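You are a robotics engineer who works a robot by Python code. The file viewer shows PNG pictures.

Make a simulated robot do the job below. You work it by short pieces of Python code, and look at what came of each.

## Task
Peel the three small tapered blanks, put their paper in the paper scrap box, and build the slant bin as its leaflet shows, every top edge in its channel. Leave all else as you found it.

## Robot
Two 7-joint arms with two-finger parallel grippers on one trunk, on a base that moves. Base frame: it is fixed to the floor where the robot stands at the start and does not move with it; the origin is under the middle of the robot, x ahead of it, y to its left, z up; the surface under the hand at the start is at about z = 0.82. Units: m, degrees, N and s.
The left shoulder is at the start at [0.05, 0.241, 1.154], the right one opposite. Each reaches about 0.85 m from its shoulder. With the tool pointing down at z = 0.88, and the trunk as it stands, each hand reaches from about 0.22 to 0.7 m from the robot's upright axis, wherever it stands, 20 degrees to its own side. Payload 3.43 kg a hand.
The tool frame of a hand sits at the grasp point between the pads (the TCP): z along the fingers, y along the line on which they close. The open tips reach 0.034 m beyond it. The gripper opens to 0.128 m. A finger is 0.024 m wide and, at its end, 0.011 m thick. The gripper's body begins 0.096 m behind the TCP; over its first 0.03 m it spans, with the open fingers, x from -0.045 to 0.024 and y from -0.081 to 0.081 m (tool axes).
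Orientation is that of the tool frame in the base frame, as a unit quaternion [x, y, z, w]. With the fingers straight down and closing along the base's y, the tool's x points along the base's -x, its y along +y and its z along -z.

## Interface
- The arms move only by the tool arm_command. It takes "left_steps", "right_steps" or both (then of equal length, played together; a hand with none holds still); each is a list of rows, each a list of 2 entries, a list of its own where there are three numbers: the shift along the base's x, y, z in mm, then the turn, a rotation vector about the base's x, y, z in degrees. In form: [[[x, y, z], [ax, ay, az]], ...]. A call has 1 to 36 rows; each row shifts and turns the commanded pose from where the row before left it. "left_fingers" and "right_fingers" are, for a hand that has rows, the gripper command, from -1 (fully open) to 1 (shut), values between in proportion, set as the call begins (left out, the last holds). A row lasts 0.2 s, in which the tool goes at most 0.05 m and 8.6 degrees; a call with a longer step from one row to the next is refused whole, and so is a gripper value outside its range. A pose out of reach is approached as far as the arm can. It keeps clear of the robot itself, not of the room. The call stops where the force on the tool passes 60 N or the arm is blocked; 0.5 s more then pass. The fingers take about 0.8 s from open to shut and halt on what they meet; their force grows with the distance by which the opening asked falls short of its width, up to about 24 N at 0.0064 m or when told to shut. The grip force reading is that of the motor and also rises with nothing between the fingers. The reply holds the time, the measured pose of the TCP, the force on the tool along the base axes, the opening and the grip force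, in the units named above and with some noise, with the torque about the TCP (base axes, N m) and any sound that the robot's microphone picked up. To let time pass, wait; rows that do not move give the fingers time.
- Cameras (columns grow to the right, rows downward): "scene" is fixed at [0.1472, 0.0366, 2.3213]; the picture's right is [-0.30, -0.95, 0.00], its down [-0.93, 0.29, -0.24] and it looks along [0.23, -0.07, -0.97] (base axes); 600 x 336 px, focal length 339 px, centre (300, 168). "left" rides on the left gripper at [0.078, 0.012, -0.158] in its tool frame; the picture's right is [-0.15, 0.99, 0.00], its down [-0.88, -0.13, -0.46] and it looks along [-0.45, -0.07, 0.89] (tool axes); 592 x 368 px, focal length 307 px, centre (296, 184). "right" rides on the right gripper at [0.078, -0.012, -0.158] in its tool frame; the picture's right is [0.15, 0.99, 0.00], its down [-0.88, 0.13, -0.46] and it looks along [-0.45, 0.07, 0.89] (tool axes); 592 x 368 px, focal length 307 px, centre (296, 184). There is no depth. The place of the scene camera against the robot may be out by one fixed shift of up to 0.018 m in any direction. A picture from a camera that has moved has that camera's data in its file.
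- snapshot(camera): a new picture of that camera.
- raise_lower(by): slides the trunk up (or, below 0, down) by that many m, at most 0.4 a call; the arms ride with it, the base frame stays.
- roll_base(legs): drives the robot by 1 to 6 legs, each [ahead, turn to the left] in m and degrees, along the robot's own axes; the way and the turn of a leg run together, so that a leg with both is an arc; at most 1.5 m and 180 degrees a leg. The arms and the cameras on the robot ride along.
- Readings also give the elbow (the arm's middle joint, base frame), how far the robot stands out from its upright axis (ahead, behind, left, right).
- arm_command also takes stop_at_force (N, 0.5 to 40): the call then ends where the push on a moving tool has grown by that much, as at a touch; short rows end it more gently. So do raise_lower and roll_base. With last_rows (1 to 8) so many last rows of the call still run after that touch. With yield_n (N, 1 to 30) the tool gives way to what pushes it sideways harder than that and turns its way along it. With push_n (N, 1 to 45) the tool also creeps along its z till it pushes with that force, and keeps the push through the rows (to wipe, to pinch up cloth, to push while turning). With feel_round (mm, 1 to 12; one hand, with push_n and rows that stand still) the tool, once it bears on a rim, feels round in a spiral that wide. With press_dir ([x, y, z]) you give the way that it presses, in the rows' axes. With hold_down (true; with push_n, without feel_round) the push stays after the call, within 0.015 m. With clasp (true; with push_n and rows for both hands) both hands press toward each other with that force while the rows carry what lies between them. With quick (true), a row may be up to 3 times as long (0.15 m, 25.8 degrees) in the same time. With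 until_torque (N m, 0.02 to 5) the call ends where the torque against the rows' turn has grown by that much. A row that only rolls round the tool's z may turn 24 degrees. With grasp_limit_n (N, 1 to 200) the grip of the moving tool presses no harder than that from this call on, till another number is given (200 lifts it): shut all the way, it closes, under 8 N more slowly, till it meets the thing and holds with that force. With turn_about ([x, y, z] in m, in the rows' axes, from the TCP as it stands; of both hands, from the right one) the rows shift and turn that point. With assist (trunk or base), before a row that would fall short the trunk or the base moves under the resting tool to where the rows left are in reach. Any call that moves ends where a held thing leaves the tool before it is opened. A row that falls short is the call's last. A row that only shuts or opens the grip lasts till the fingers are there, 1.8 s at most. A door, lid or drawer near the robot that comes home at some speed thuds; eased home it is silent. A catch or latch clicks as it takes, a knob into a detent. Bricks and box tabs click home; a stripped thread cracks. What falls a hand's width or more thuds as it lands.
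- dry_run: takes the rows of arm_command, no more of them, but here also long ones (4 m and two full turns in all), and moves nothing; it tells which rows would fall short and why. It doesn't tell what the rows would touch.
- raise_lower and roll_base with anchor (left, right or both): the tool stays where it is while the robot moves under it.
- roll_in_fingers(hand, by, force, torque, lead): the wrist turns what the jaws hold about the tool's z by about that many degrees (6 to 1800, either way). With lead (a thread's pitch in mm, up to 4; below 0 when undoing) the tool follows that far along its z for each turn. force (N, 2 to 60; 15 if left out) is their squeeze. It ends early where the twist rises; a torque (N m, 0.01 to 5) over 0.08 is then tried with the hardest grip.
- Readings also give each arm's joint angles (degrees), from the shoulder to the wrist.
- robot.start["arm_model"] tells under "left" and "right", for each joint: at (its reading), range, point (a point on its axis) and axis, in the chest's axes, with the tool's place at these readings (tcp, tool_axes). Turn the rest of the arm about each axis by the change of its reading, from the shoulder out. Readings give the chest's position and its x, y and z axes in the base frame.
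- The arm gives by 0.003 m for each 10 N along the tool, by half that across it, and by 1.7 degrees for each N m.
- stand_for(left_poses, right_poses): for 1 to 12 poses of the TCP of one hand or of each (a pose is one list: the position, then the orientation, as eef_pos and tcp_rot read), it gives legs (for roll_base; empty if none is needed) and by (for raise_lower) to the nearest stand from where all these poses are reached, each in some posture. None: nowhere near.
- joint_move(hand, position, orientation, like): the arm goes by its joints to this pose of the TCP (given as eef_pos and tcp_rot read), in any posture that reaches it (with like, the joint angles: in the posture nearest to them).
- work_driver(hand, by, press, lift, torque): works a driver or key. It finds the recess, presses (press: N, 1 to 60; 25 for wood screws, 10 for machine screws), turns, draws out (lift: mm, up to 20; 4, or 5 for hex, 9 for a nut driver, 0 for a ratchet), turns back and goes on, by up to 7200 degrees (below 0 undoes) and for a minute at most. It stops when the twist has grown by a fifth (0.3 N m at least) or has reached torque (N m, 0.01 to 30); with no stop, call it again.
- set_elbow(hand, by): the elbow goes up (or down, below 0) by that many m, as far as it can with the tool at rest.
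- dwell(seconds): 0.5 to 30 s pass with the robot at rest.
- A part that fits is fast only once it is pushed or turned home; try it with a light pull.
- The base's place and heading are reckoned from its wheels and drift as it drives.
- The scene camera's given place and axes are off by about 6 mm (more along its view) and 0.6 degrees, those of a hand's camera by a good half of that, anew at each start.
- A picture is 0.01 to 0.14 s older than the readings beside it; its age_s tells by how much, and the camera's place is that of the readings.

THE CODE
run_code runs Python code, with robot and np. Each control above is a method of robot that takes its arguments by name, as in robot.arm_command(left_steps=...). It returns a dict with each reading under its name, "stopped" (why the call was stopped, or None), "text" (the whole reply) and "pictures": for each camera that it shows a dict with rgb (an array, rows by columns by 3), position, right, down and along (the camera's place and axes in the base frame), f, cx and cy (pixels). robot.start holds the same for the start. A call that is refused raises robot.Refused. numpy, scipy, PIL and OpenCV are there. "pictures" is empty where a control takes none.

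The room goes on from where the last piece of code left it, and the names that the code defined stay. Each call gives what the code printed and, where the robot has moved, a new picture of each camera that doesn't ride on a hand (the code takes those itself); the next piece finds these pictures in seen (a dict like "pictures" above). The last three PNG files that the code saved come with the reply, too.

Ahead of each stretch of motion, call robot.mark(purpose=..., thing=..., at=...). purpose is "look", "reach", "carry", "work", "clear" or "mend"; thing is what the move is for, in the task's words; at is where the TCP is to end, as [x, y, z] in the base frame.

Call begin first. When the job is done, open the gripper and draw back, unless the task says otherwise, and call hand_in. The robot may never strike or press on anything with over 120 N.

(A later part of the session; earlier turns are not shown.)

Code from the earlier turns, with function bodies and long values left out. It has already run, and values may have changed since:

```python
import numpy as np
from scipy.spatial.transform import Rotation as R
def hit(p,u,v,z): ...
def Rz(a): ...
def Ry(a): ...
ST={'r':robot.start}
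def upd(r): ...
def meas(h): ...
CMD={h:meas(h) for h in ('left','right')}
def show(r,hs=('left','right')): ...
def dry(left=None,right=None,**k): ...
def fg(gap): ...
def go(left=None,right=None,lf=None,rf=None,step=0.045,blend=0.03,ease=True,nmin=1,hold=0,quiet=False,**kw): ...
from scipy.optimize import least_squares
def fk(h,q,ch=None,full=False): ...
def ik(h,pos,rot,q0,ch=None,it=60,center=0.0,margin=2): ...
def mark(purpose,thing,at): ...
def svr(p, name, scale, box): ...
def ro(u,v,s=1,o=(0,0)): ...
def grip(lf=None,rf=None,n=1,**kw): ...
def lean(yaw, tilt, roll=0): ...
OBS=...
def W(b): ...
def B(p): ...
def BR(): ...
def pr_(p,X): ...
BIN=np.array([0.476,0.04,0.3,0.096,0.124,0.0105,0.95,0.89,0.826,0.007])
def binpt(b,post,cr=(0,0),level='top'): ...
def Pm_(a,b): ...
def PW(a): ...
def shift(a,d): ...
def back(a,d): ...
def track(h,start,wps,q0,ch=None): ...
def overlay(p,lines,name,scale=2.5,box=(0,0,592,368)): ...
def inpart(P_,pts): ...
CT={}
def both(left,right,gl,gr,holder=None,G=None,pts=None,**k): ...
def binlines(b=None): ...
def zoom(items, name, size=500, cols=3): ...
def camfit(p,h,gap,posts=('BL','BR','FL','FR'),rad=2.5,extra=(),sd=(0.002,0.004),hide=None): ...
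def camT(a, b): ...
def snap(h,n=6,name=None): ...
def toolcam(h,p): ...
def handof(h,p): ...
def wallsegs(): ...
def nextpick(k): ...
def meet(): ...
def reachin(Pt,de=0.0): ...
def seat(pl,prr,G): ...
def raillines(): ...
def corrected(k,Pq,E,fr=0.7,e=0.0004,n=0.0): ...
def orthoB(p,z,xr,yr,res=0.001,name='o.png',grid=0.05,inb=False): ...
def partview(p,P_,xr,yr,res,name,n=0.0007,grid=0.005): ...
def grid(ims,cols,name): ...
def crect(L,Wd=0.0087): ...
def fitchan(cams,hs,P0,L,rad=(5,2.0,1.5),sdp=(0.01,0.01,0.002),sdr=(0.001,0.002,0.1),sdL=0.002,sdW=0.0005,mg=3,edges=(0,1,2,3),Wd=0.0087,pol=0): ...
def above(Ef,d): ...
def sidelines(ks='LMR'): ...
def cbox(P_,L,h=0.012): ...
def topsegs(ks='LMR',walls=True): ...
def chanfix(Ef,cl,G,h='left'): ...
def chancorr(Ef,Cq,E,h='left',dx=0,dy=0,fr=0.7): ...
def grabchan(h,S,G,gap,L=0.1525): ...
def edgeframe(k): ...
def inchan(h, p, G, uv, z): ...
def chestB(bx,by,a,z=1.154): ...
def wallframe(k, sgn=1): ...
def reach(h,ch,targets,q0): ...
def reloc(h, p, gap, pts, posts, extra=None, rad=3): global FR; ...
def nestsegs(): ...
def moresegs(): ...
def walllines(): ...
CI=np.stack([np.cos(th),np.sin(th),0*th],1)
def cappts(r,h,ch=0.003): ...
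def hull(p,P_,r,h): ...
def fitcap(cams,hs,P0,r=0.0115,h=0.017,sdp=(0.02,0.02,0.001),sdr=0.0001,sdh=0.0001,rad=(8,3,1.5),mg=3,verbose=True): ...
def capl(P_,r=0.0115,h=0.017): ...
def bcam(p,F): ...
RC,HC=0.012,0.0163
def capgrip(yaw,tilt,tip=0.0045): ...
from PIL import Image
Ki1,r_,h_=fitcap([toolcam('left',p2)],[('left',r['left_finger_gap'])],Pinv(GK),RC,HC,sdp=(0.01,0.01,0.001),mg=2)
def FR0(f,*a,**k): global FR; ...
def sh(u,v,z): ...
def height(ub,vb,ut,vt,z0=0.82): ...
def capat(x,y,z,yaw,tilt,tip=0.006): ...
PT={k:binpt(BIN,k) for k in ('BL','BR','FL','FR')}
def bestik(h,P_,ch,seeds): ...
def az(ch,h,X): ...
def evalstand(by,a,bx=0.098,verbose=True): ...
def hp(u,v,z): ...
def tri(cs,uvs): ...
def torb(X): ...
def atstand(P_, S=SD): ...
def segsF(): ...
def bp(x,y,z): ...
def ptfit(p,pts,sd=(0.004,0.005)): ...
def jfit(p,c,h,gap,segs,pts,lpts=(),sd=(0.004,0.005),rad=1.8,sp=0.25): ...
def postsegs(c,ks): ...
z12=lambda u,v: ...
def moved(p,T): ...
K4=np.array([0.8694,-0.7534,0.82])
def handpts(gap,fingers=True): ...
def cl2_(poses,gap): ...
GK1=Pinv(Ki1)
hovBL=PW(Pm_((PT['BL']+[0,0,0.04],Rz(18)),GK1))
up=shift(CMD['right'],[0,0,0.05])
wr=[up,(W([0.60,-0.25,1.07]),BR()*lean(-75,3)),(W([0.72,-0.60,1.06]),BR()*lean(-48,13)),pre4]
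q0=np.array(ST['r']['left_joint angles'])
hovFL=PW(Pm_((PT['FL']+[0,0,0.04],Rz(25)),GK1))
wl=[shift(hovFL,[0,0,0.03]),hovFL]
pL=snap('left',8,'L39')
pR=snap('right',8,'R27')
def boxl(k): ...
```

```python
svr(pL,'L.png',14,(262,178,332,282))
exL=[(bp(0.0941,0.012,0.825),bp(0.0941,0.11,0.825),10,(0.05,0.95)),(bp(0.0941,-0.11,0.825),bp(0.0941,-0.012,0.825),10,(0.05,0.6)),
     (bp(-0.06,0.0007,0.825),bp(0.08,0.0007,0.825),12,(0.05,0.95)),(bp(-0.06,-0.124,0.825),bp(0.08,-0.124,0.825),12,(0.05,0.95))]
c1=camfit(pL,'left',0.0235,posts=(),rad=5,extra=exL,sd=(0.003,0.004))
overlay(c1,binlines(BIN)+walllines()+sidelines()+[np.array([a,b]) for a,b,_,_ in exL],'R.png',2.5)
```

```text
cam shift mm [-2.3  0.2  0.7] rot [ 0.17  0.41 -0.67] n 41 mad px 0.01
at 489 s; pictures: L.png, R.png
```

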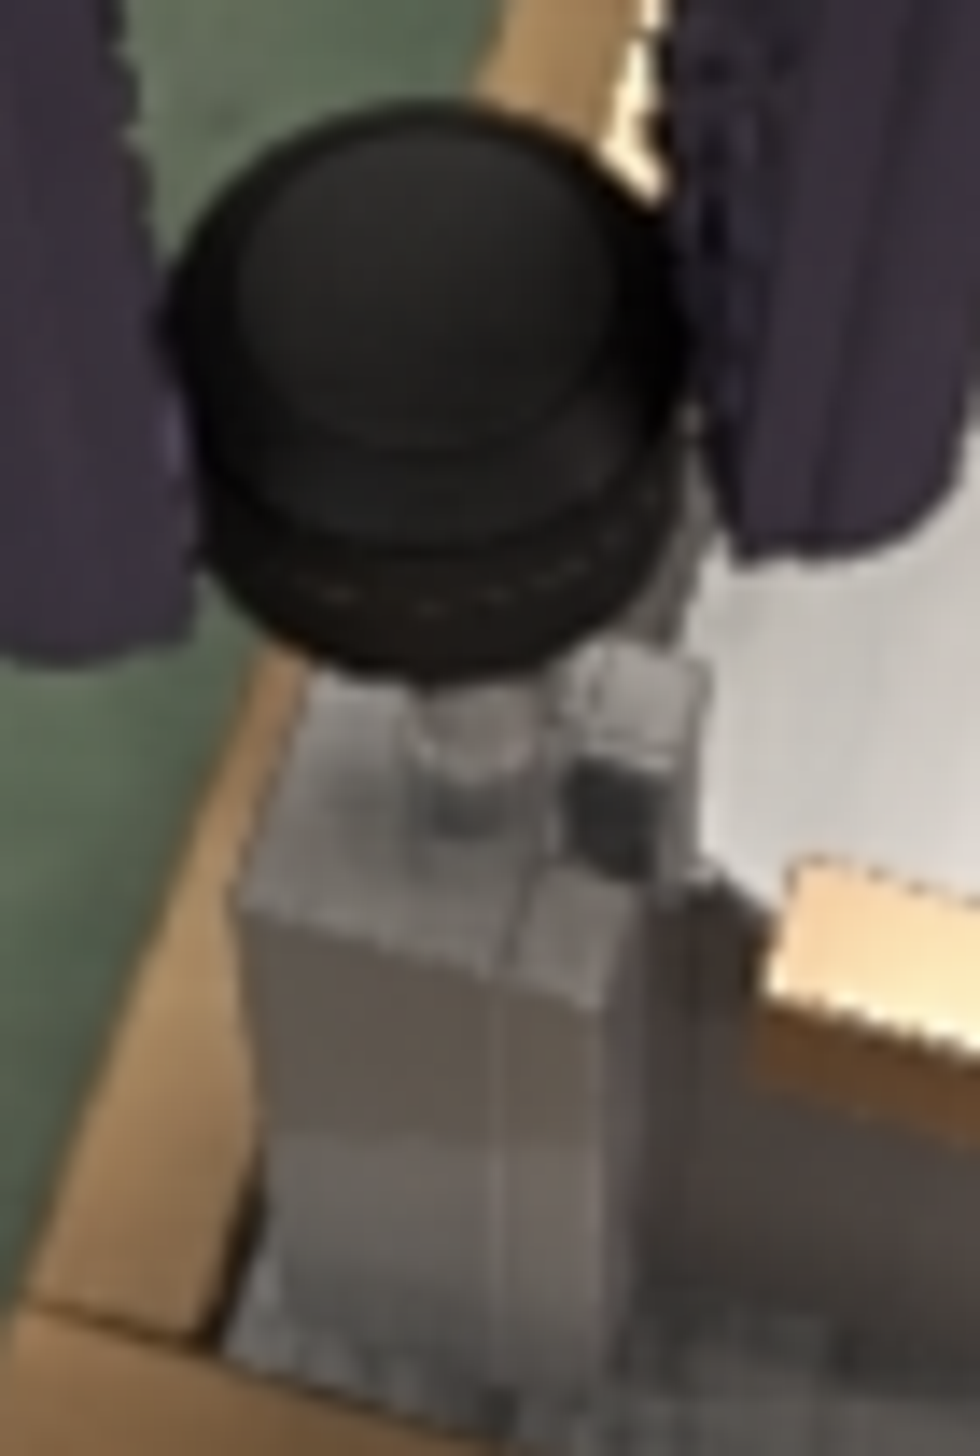

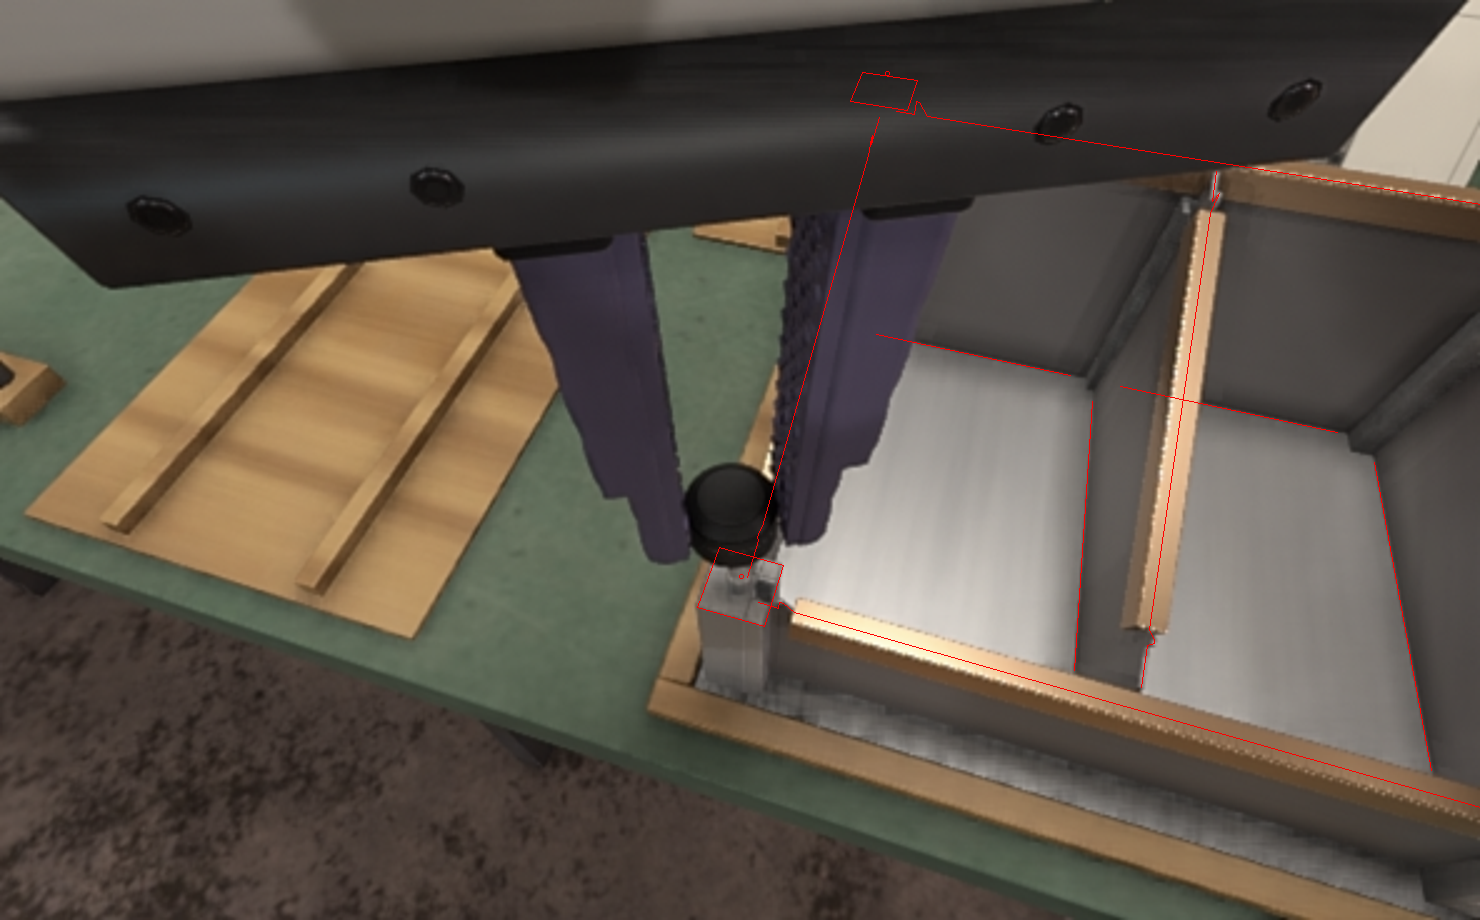

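```python
z14=lambda u,v:(262+u/14,178+v/14)
c2=jfit(pL,c1,'left',0.0235,exL,[(W(binpt(BIN,'FL',(-1,1))),*z14(238,897)),(W(binpt(BIN,'FL',(-1,-1))),*z14(598,1005)),(W(binpt(BIN,'FL',(1,-1))),*z14(708,660))],sp=0.3)
Ki1b,_,_=fitcap([toolcam('left',pL)],[('left',0.0235)],Ki1,RC,HC,sdp=(0.003,0.003,0.0003),rad=(2,1.5),mg=2)
def pinl(k):
    C=np.vstack([CI,CI[:1]])*0.004; return [W(PT[k]+C),W(PT[k]+C+[0,0,0.007])]
def capoff(k,c,h,Ki):
    Kq=Pm_(handof(h,c),Ki); o=B(Kq[0])-PT[k]; ax=BR().inv().apply(Kq[1].apply([0,0,1]))
    print('cap bottom from post top, mm',(o*1000).round(1),'lean deg',np.degrees(ax[:2]).round(2)); return o,Kq
for K_ in (Ki1,Ki1b):
    for c in (pL,c1,c2): o,Kq=capoff('FL',c,'left',K_)
overlay(c2,binlines(BIN)+pinl('FL')+capl(Kq,RC,HC),'L.png',14,(262,178,332,262))
print((CMD['left'][0]-meas('left')[0])*1000)
```

```text
shift [-3.4 -1.5  0.3] [-0.05  0.56 -0.64] [0.0, -0.1, 0.4, -0.1] [[0.6, 0.0], [-0.5, 0.0], [-0.3, -0.2]] []
d [-0.3 -0.  -0.1] r 0.0122 h 0.0163 n [25] mad 0.02
cap bottom from post top, mm [ 0.6 -0.4 40.2] lean deg [0.07 0.22]
cap bottom from post top, mm [-2.6  1.2 40.6] lean deg [0.21 0.31]
cap bottom from post top, mm [-3.2  0.4 40.6] lean deg [0.03 0.11]
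cap bottom from post top, mm [ 0.9 -0.3 40.3] lean deg [0.07 0.22]
cap bottom from post top, mm [-2.3  1.2 40.7] lean deg [0.21 0.31]
cap bottom from post top, mm [-3.   0.4 40.7] lean deg [0.03 0.11]
[ 0.4733 -0.8117  0.5682]
at 489 s; pictures: L.png
```

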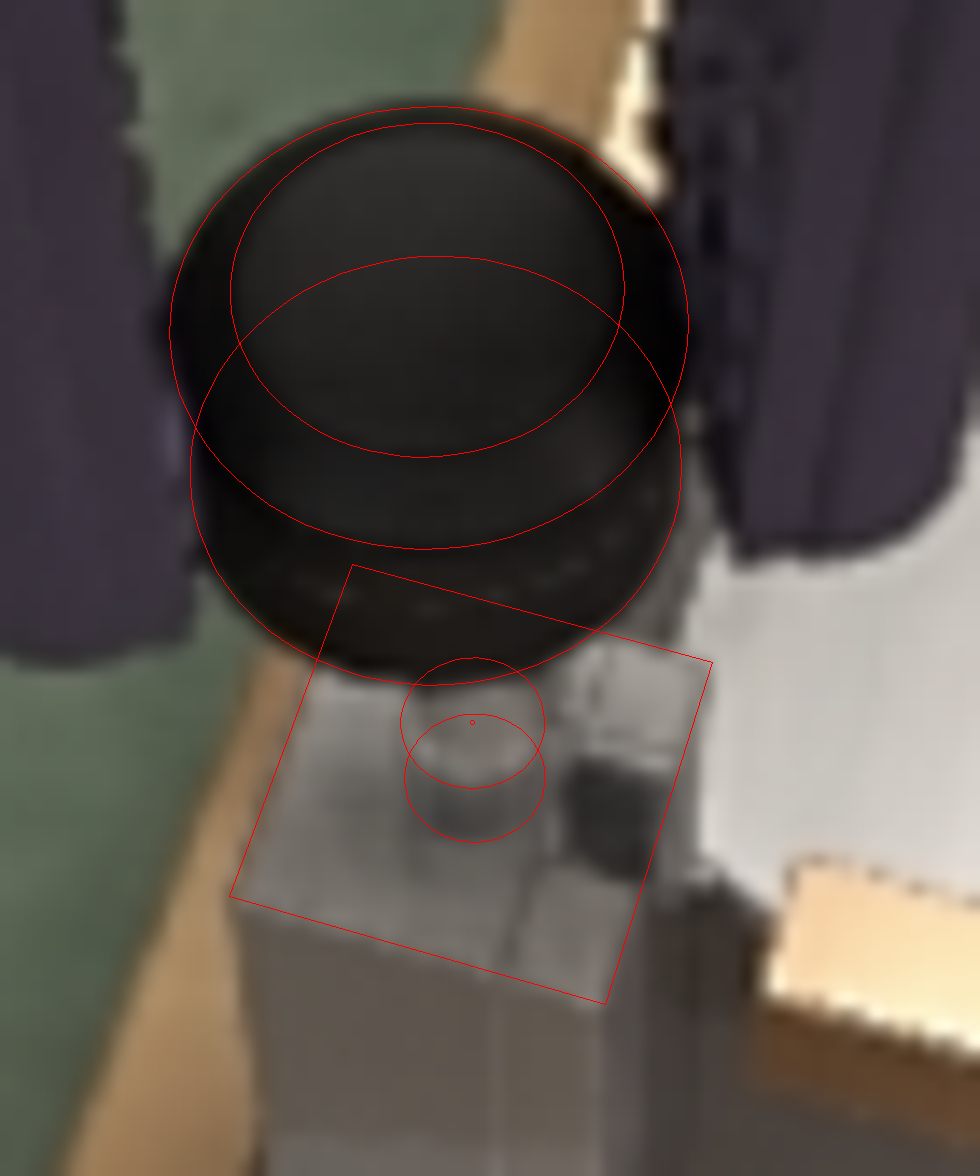

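```python
o,Kq=capoff('FL',c2,'left',Ki1b); TL_=camT(pL,c2)
m=meas('left'); tgt=(m[0]+BR().apply([-o[0],-o[1],0.011-o[2]]),CMD['left'][1])
mark('work','cap',tgt[0]-[0,0,0.011])
r=go(left=[tgt],step=0.012)
pL2=snap('left',8,'L40'); c3=moved(pL2,TL_); o,Kq=capoff('FL',c3,'left',Ki1b)
c4=camfit(c3,'left',0.0235,posts=(),rad=2,extra=exL,sd=(0.001,0.001)); capoff('FL',c4,'left',Ki1b)
overlay(c3,binlines(BIN)+[W(np.array([binpt(BIN,'FL',(-1,s)),binpt(BIN,'FL',(-1,s),'bot')])) for s in (1,-1)],'L.png',14,(262,178,332,262))
print((CMD['left'][0]-meas('left')[0])*1000)
```

```text
cap bottom from post top, mm [-3.   0.4 40.7] lean deg [0.03 0.11]
t 489.9 stopped: None
left [0.3627, 0.2108, 0.9437] [-0.269, 0.961, 0.018, 0.067] F [0.7, -0.2, 0.0] T [-0.04, -0.04, -0.02] gap 0.0234 gf 23.8 q [-52.1, 143.2, 43.9, 106.6, 108.8, -58.2, 47.1]
left joints allow a turn about the tool's z of: [220.0, -120.0]
cap bottom from post top, mm [ 0.1  0.1 11.9] lean deg [-0.01  0.1 ]
cam shift mm [-1.3  0.2 -0.3] rot [ 0.03 -0.   -0.04] n 35 mad px 0.09
cap bottom from post top, mm [-1.3  0.4 11.5] lean deg [0.01 0.13]
[-0.5693 -0.1875 -0.5177]
at 490 s; pictures: scene, L.png
```

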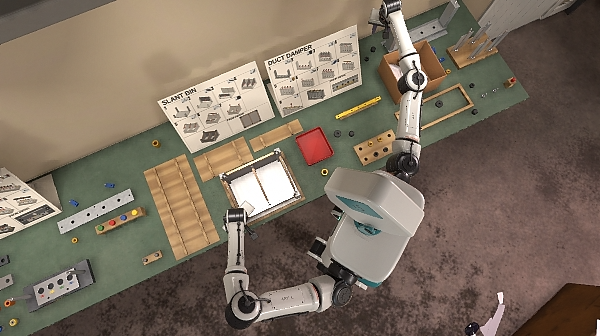

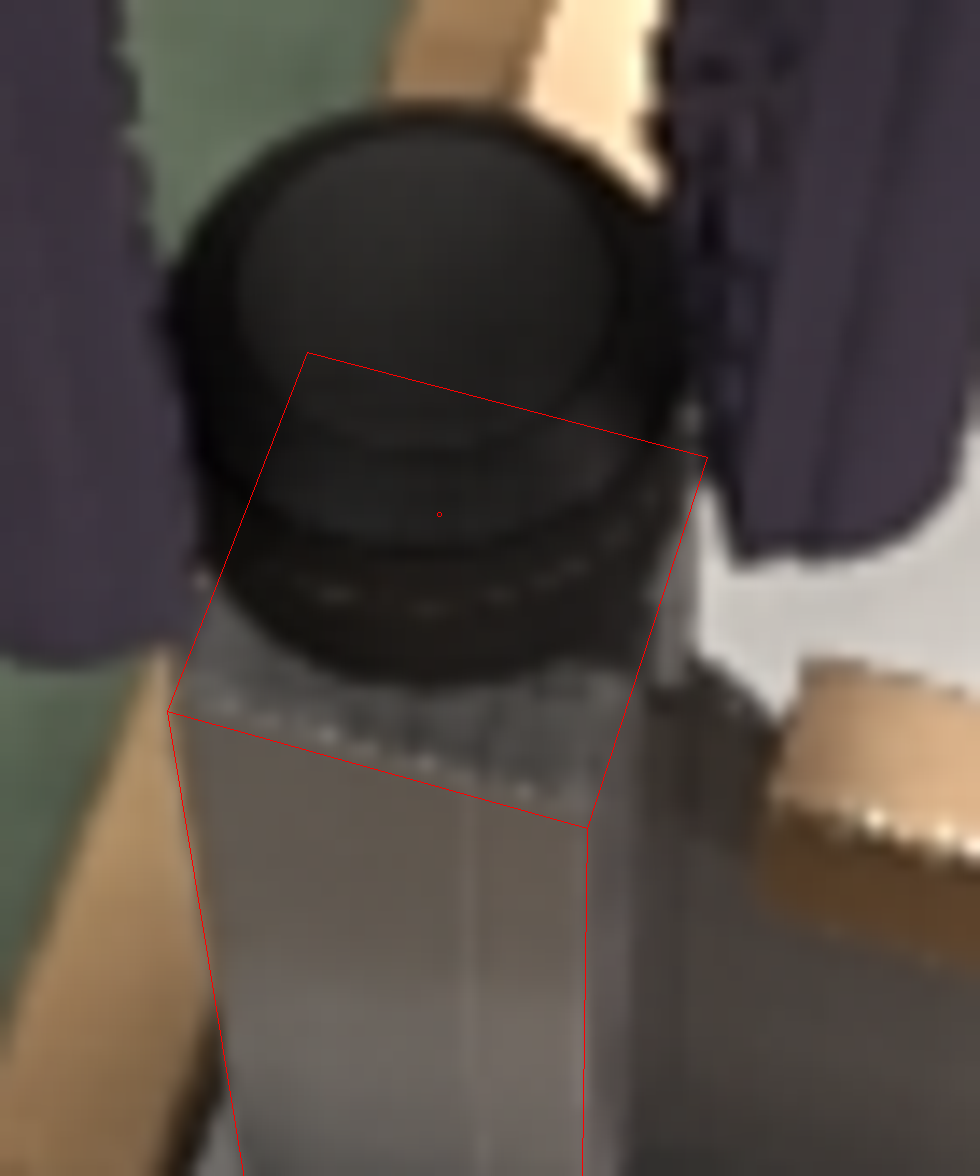

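```python
TL_=camT(pL2,c4)
m=meas('left'); b0=(m[0]+BR().apply([0.0011,-0.0003,0]),CMD['left'][1])
r=go(left=[shift(b0,[0,0,-0.002]),shift(b0,[0,0,-0.017])],step=0.003,blend=0.001,ease=False,stop_at_force=12)
pL3=snap('left',8,'L41'); c5=moved(pL3,TL_); o,Kq=capoff('FL',c5,'left',Ki1b)
overlay(c5,binlines(BIN)+capl(Kq,RC,HC),'L.png',14,(262,178,332,262))
```

```text
t 491.5 stopped: stopped in row 6 (left hand): the force on the tool changed by as much as was asked; the commanded pose now lies on the row's line, as far along as the tool got
left [0.365, 0.2101, 0.9393] [-0.269, 0.961, 0.018, 0.067] F [-0.5, 1.3, 1.0] T [0.01, 0.02, 0.03] gap 0.0234 gf 23.8 q [-52.8, 143.7, 43.7, 106.2, 108.5, -57.6, 47.2]
left joints allow a turn about the tool's z of: [220.0, -120.0]
stopped in row 6 (left hand): the force on the tool changed by as much as was asked; the commanded pose now lies on the row's line, as far along as the tool got
cap bottom from post top, mm [0.3 0.4 6.4] lean deg [-0.02  0.01]
at 491 s; pictures: scene, L.png
```

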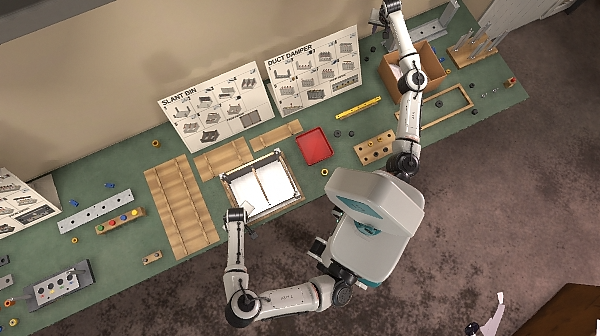

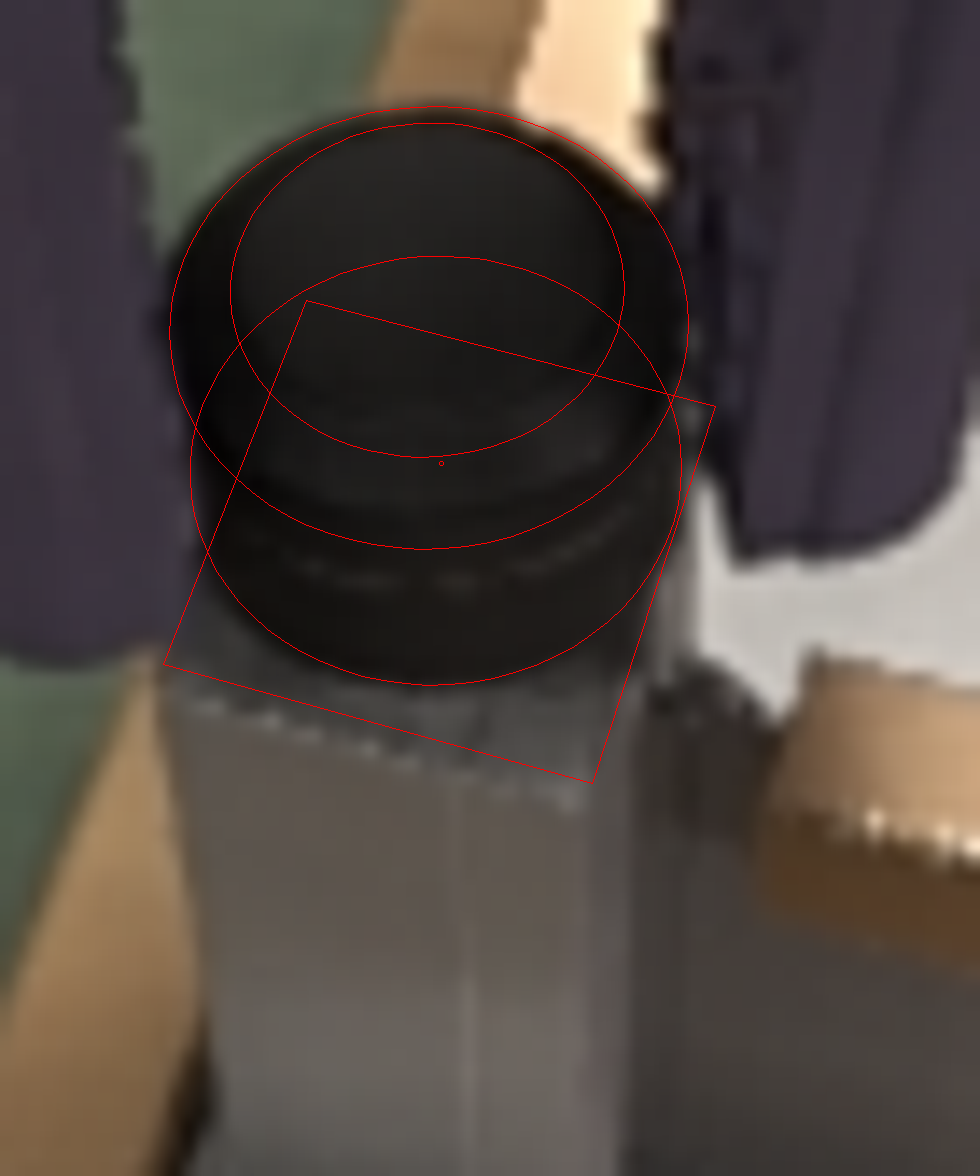

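```python
def gam(p,g=0.5):
    q=dict(p); q['rgb']=(255*(p['rgb']/255.)**g).astype(np.uint8); return q
c6=camfit(c5,'left',0.0235,posts=(),rad=3,extra=exL,sd=(0.002,0.001)); capoff('FL',c6,'left',Ki1b)
ims=[Image.fromarray(gam(p)['rgb'][::-1,::-1].copy()).crop((268,180,322,244)).resize((54*11,64*11),Image.BICUBIC) for p in (pL2,pL3)]
Wd=Image.new('RGB',(54*22,64*11)); Wd.paste(ims[0],(0,0)); Wd.paste(ims[1],(54*11,0)); Wd.save('R.png')
overlay(gam(c6),binlines(BIN),'L.png',14,(262,178,332,262))
```

```text
cam shift mm [0.  0.5 0.8] rot [ 0.    0.   -0.12] n 33 mad px 0.08
cap bottom from post top, mm [0.3 0.8 7.2] lean deg [-0.04  0.07]
at 491 s; pictures: R.png, L.png
```

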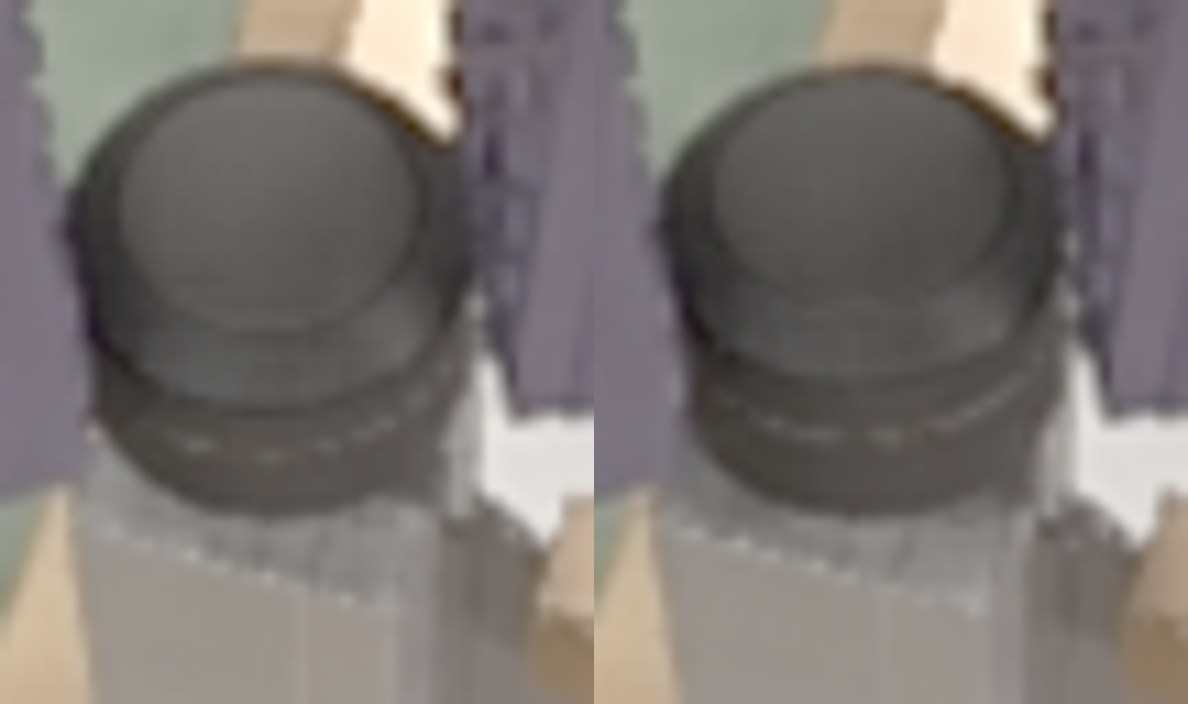

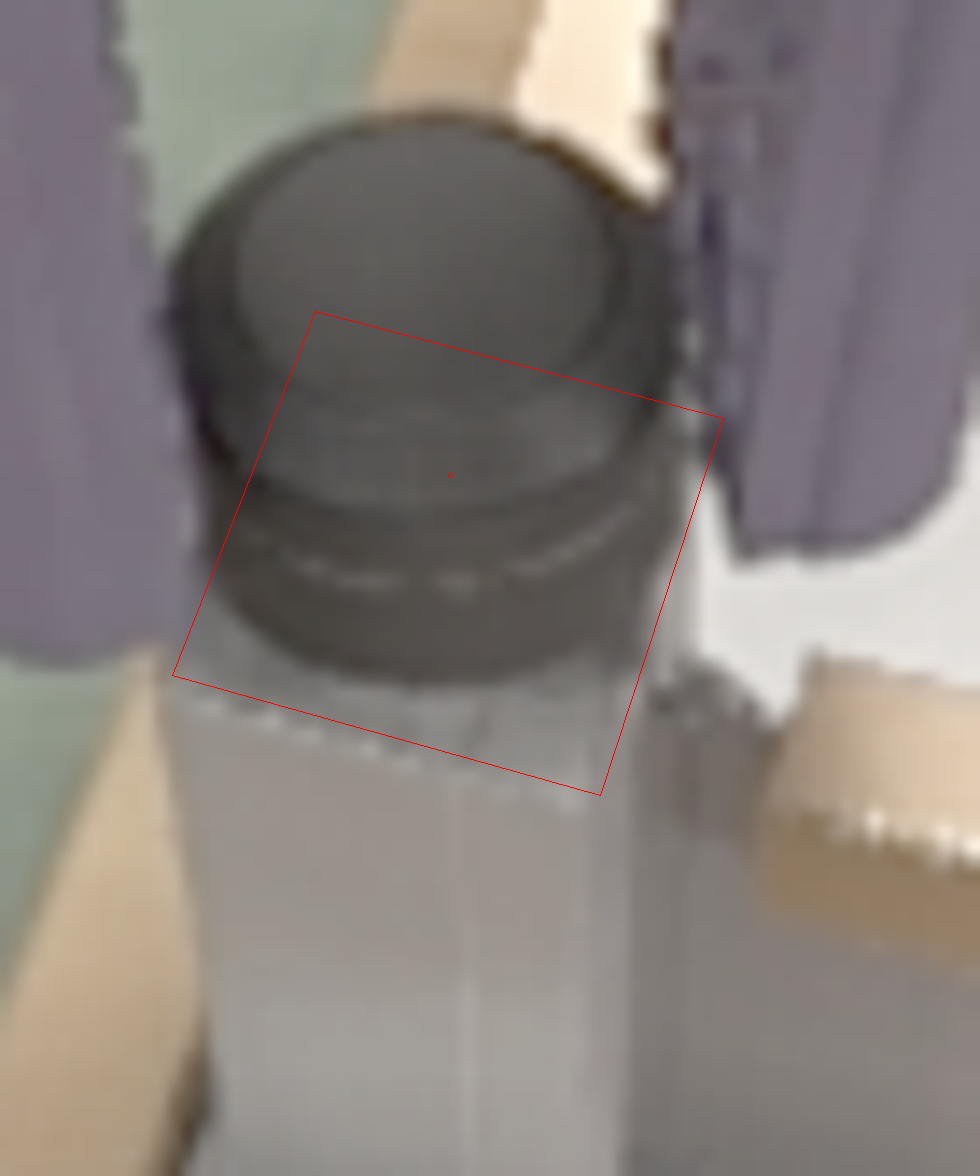

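```python
zc=0.8875
A1=hit(c2,*ro(*z14(795,858)),zc); A2=hit(c2,*ro(*z14(763,995)),zc); print(B(A1),B(A2))
nest=hit(c2,*ro(647/2.5,709/2.5),0.82)
for nm,c in (('c3',c3),('c4',c4),('c5',c5),('c6',c6)): print(nm,((pr_(c,np.array([A1,A2]))-[262,178])*14).round(0).tolist())
X=W(binpt(BIN,'FL',(-1,-1.8)))
lines2=binlines(BIN)+[np.array([A1+BR().apply([0,-0.02,0]),A1,A2,A2+BR().apply([0,-0.02,0])])]+[W(np.array([binpt(BIN,'FL',(-1,s)),binpt(BIN,'FL',(-1,s),'bot')])) for s in (1,-1)]
zoom([(gam(c,0.7),X,30,lines2) for c in (c2,c3,c4,c5,c6)],'L.png',size=600,cols=3)
```

```text
[0.3848 0.144  0.8875] [0.376  0.1436 0.8875]
c3 [[800.0, 676.0], [764.0, 825.0]]
c4 [[812.0, 652.0], [777.0, 800.0]]
c5 [[809.0, 630.0], [773.0, 781.0]]
c6 [[817.0, 642.0], [780.0, 793.0]]
at 491 s; pictures: L.png
```

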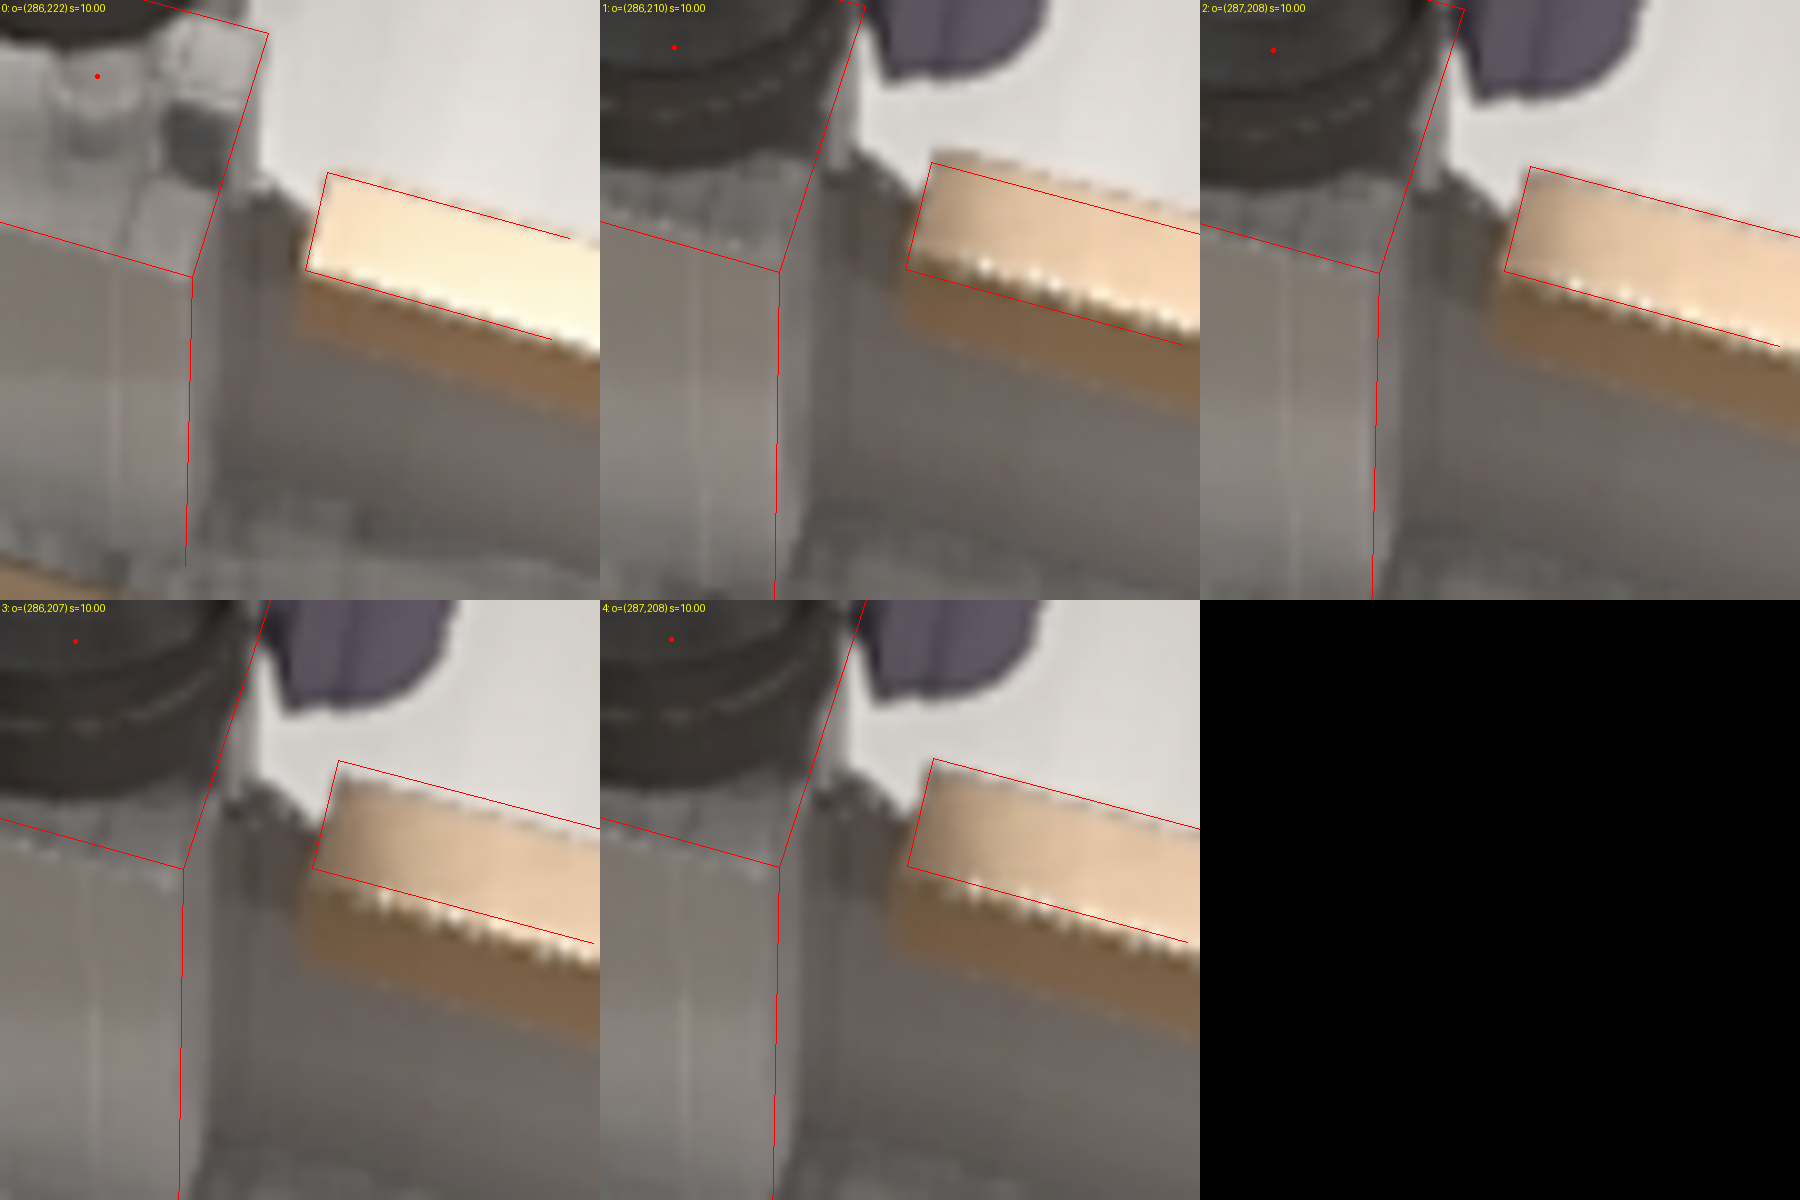

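```python
TH=np.linspace(0,2*np.pi,181); CC=np.c_[np.cos(TH),np.sin(TH),0*TH]
def capfeat(h,K_):
    q=CT[h]; f=lambda r,z:((pr_(q,inpart(K_,CC*r+[0,0,z]))-[262,178])*14)[:,1]
    t,c,b=f(0.009,HC),f(0.012,HC-0.003),f(0.012,0)
    return np.array([min(t.min(),c.min()),t.min(),t.max(),c.max(),b.max()])
f0=capfeat('left',Ki1b); print(f0.round(0))
obs0=np.array([100,125,455,548,685.]); obs1=np.array([112,122,415,512,683.])
def Kt(x): return Pm_(Ki1b,Pm_((np.array([x[0],0,x[1]+0.008]),Ry(x[2])),(np.array([0,0,-0.008]),R.identity())))
s=least_squares(lambda x:np.concatenate([(capfeat('left',Kt(x))-f0-(obs1-obs0))/3,[x[1]/0.001]]),np.array([0,0,5.]),x_scale=[0.001,0.001,5]); print(s.x*[1000,1000,1],s.fun.round(1))
Ki1c=Kt(s.x)
c7=jfit(pL3,c6,'left',0.0235,exL,[(A1,*z14(809,655)),(A2,*z14(772,808)),(W(binpt(BIN,'FL',(-1,-1))),*z14(585,815))],sp=0.25)
capoff('FL',c7,'left',Ki1b); o,Kq=capoff('FL',c7,'left',Ki1c); print(Rz(-25).apply(o)*1000)
overlay(gam(c7),binlines(BIN)+pinl('FL')+capl(Kq,RC,HC),'L.png',14,(262,178,332,262))
print(robot.start.keys())
```

```text
[107. 123. 457. 549. 685.]
[ 0.4118 -0.6017  8.3633] [-0.6  0.1  0.1 -0.3  0.7 -0.6]
shift [-3.   0.7 -1.7] [-0.06  0.21 -0.69] [0.0, -0.1, 0.2, -0.1] [[0.2, -0.1], [0.1, -0.1], [-0.3, 0.1]] []
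cap bottom from post top, mm [2.6 0.8 4.7] lean deg [-0.14  0.28]
cap bottom from post top, mm [1.9 0.5 4.2] lean deg [7.39 3.84]
[ 1.9097 -0.3552  4.2014]
dict_keys(['stopped', 'text', 'clock', 'left_eef_pos', 'left_tcp_rot', 'left_contact_force', 'left_wrist_torque', 'left_finger_gap', 'left_gripper_force', 'left_joint angles', 'left_elbow', 'right_eef_pos', 'right_tcp_rot', 'right_contact_force', 'right_wrist_torque', 'right_finger_gap', 'right_gripper_force', 'right_joint angles', 'right_elbow', 'trunk travel left (down, up)', 'robot x, y, heading', 'stands out', 'chest position', 'chest axes', 'pictures', 'arm_model'])
at 491 s; pictures: L.png
```

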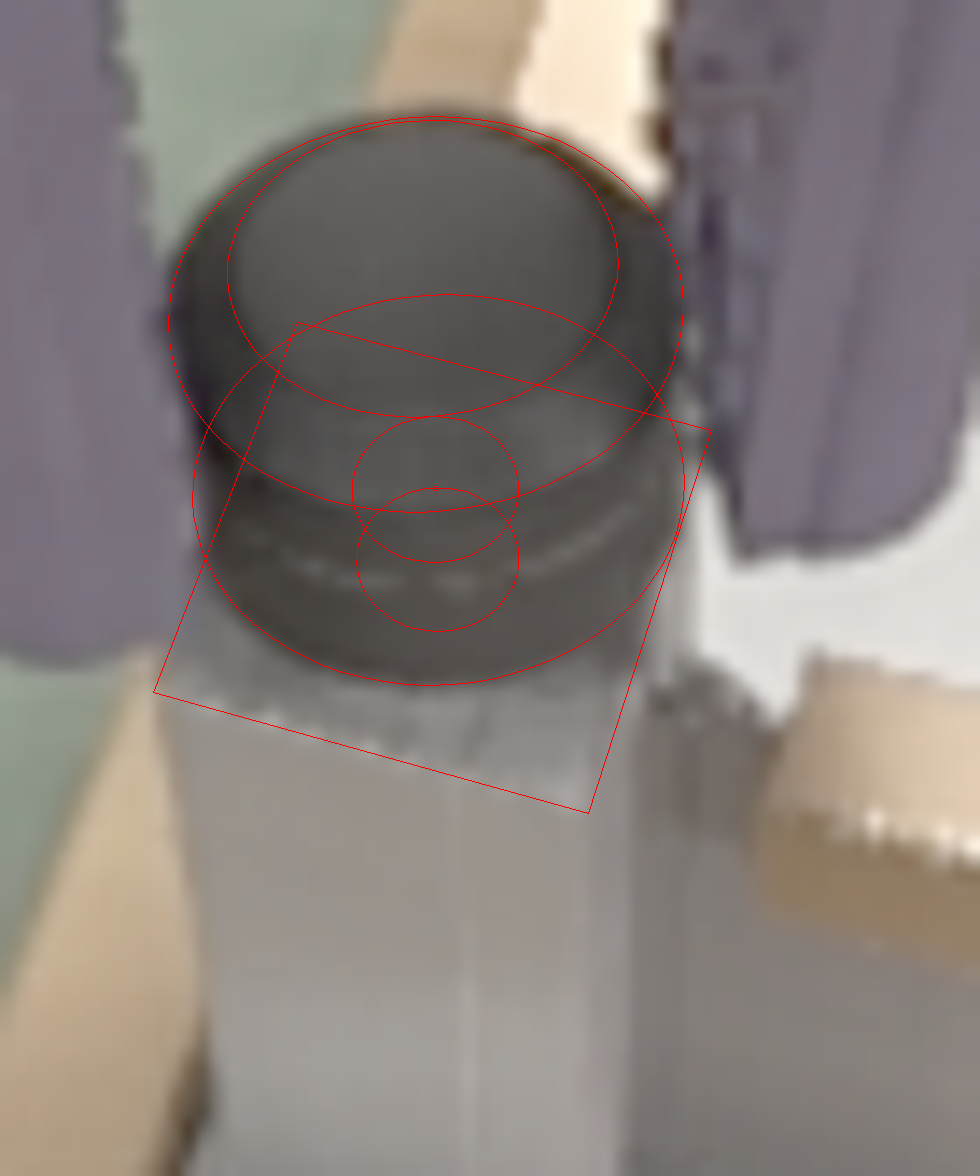

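```python
d=BR().apply(Rz(25).apply([-0.0014,0.0002,0]))*1000
mark('mend','cap',meas('left')[0]+d/1000-[0,0,0.006])
rows=[[[d[0],d[1],0.3],[0,0,0]],[[0,0,0],[0,0,0]]]+[[[0,0,-1.5],[0,0,0]]]*7
r=upd(robot.arm_command(left_steps=rows,stop_at_force=7)); show(r,['left']); CMD['left']=meas('left')
pL4=snap('left',8,'L42'); TL_=camT(pL3,c6); c8=moved(pL4,TL_); o,Kq=capoff('FL',c8,'left',Ki1b)
overlay(gam(c8),binlines(BIN)+capl(Kq,RC,HC),'L.png',14,(262,178,332,262))
```

```text
t 493.7 stopped: stopped in row 9 (left hand): the force on the tool changed by as much as was asked; the commanded pose now lies on the row's line, as far along as the tool got
left [0.3633, 0.2097, 0.9339] [-0.268, 0.961, 0.019, 0.069] F [-0.2, -0.1, 1.2] T [0.06, -0.03, 0.0] gap 0.0234 gf 23.8 q [-52.9, 143.7, 43.2, 106.9, 107.6, -56.8, 48.0]
left joints allow a turn about the tool's z of: [220.0, -120.0]
stopped in row 9 (left hand): the force on the tool changed by as much as was asked; the commanded pose now lies on the row's line, as far along as the tool got
cap bottom from post top, mm [-0.1  0.6  2.9] lean deg [-0.27 -0.15]
at 494 s; pictures: scene, L.png
```

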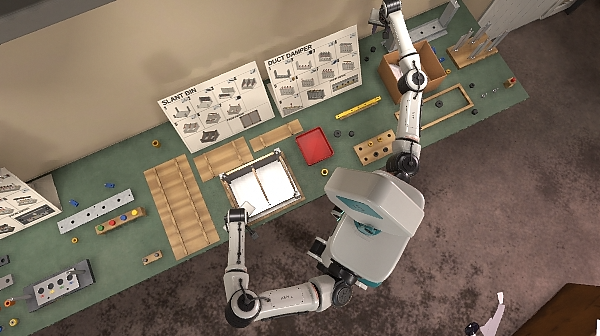

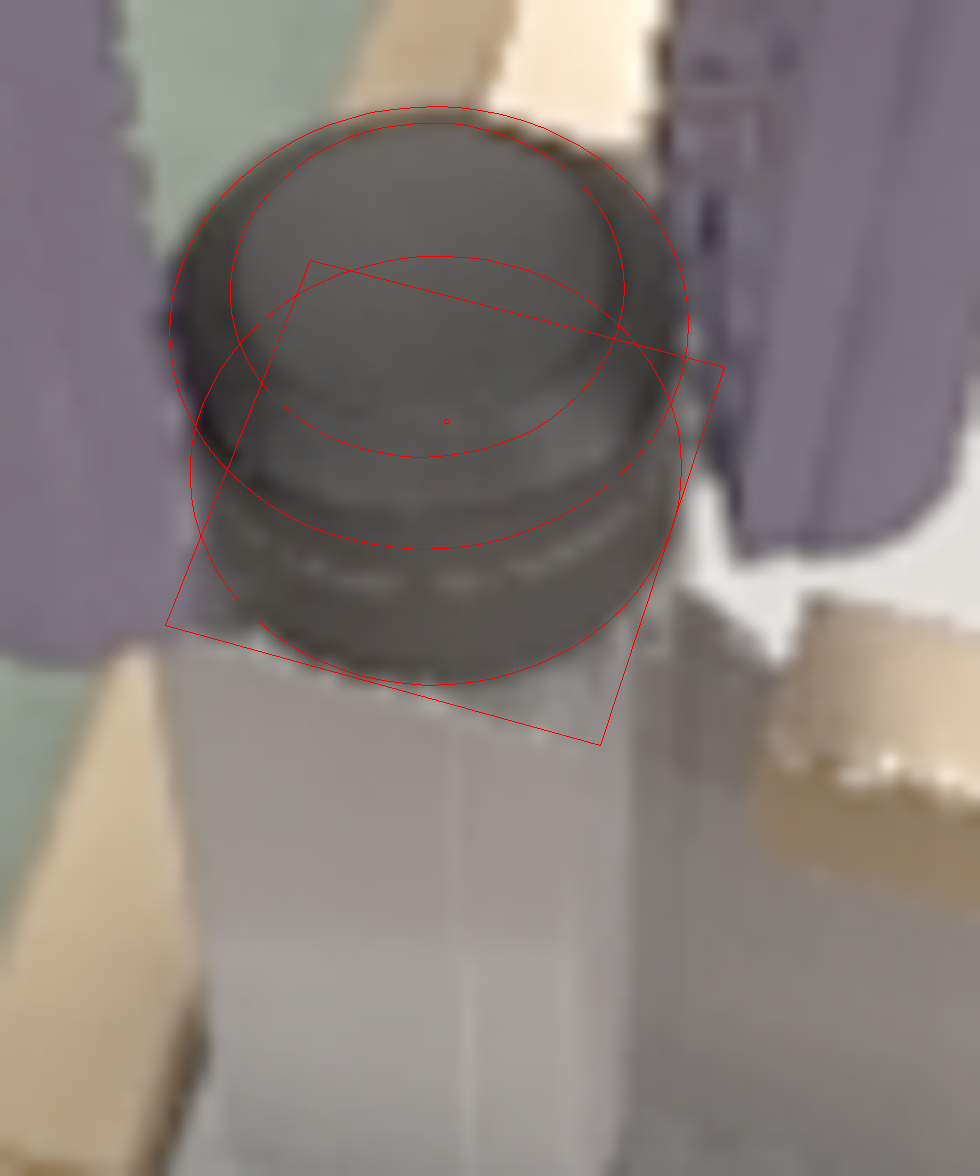

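```python
mark('work','cap',meas('left')[0]-[0,0,0.002])
r=upd(robot.arm_command(left_steps=[[[0,0,-1.5],[0,0,0]]]*6,stop_at_force=14)); show(r,['left']); CMD['left']=meas('left')
pL5=snap('left',8,'L43'); c9=moved(pL5,TL_); o,Kq=capoff('FL',c9,'left',Ki1b)
overlay(gam(c9),binlines(BIN)+capl(Kq,RC,HC),'L.png',14,(262,178,332,262))
```

```text
t 495.7 stopped: stopped in row 6 (left hand): the force on the tool changed by as much as was asked; the commanded pose now lies on the row's line, as far along as the tool got
left [0.3623, 0.211, 0.9327] [-0.269, 0.961, 0.02, 0.065] F [-1.4, 0.0, 1.9] T [0.07, -0.01, 0.04] gap 0.0234 gf 24.1 q [-53.1, 143.9, 43.1, 106.7, 107.8, -56.8, 48.0]
left joints allow a turn about the tool's z of: [220.0, -120.0]
heard: snap
stopped in row 6 (left hand): the force on the tool changed by as much as was asked; the commanded pose now lies on the row's line, as far along as the tool got
cap bottom from post top, mm [-3.   1.7  0.9] lean deg [ 0.15 -0.2 ]
at 496 s; pictures: scene, L.png
```

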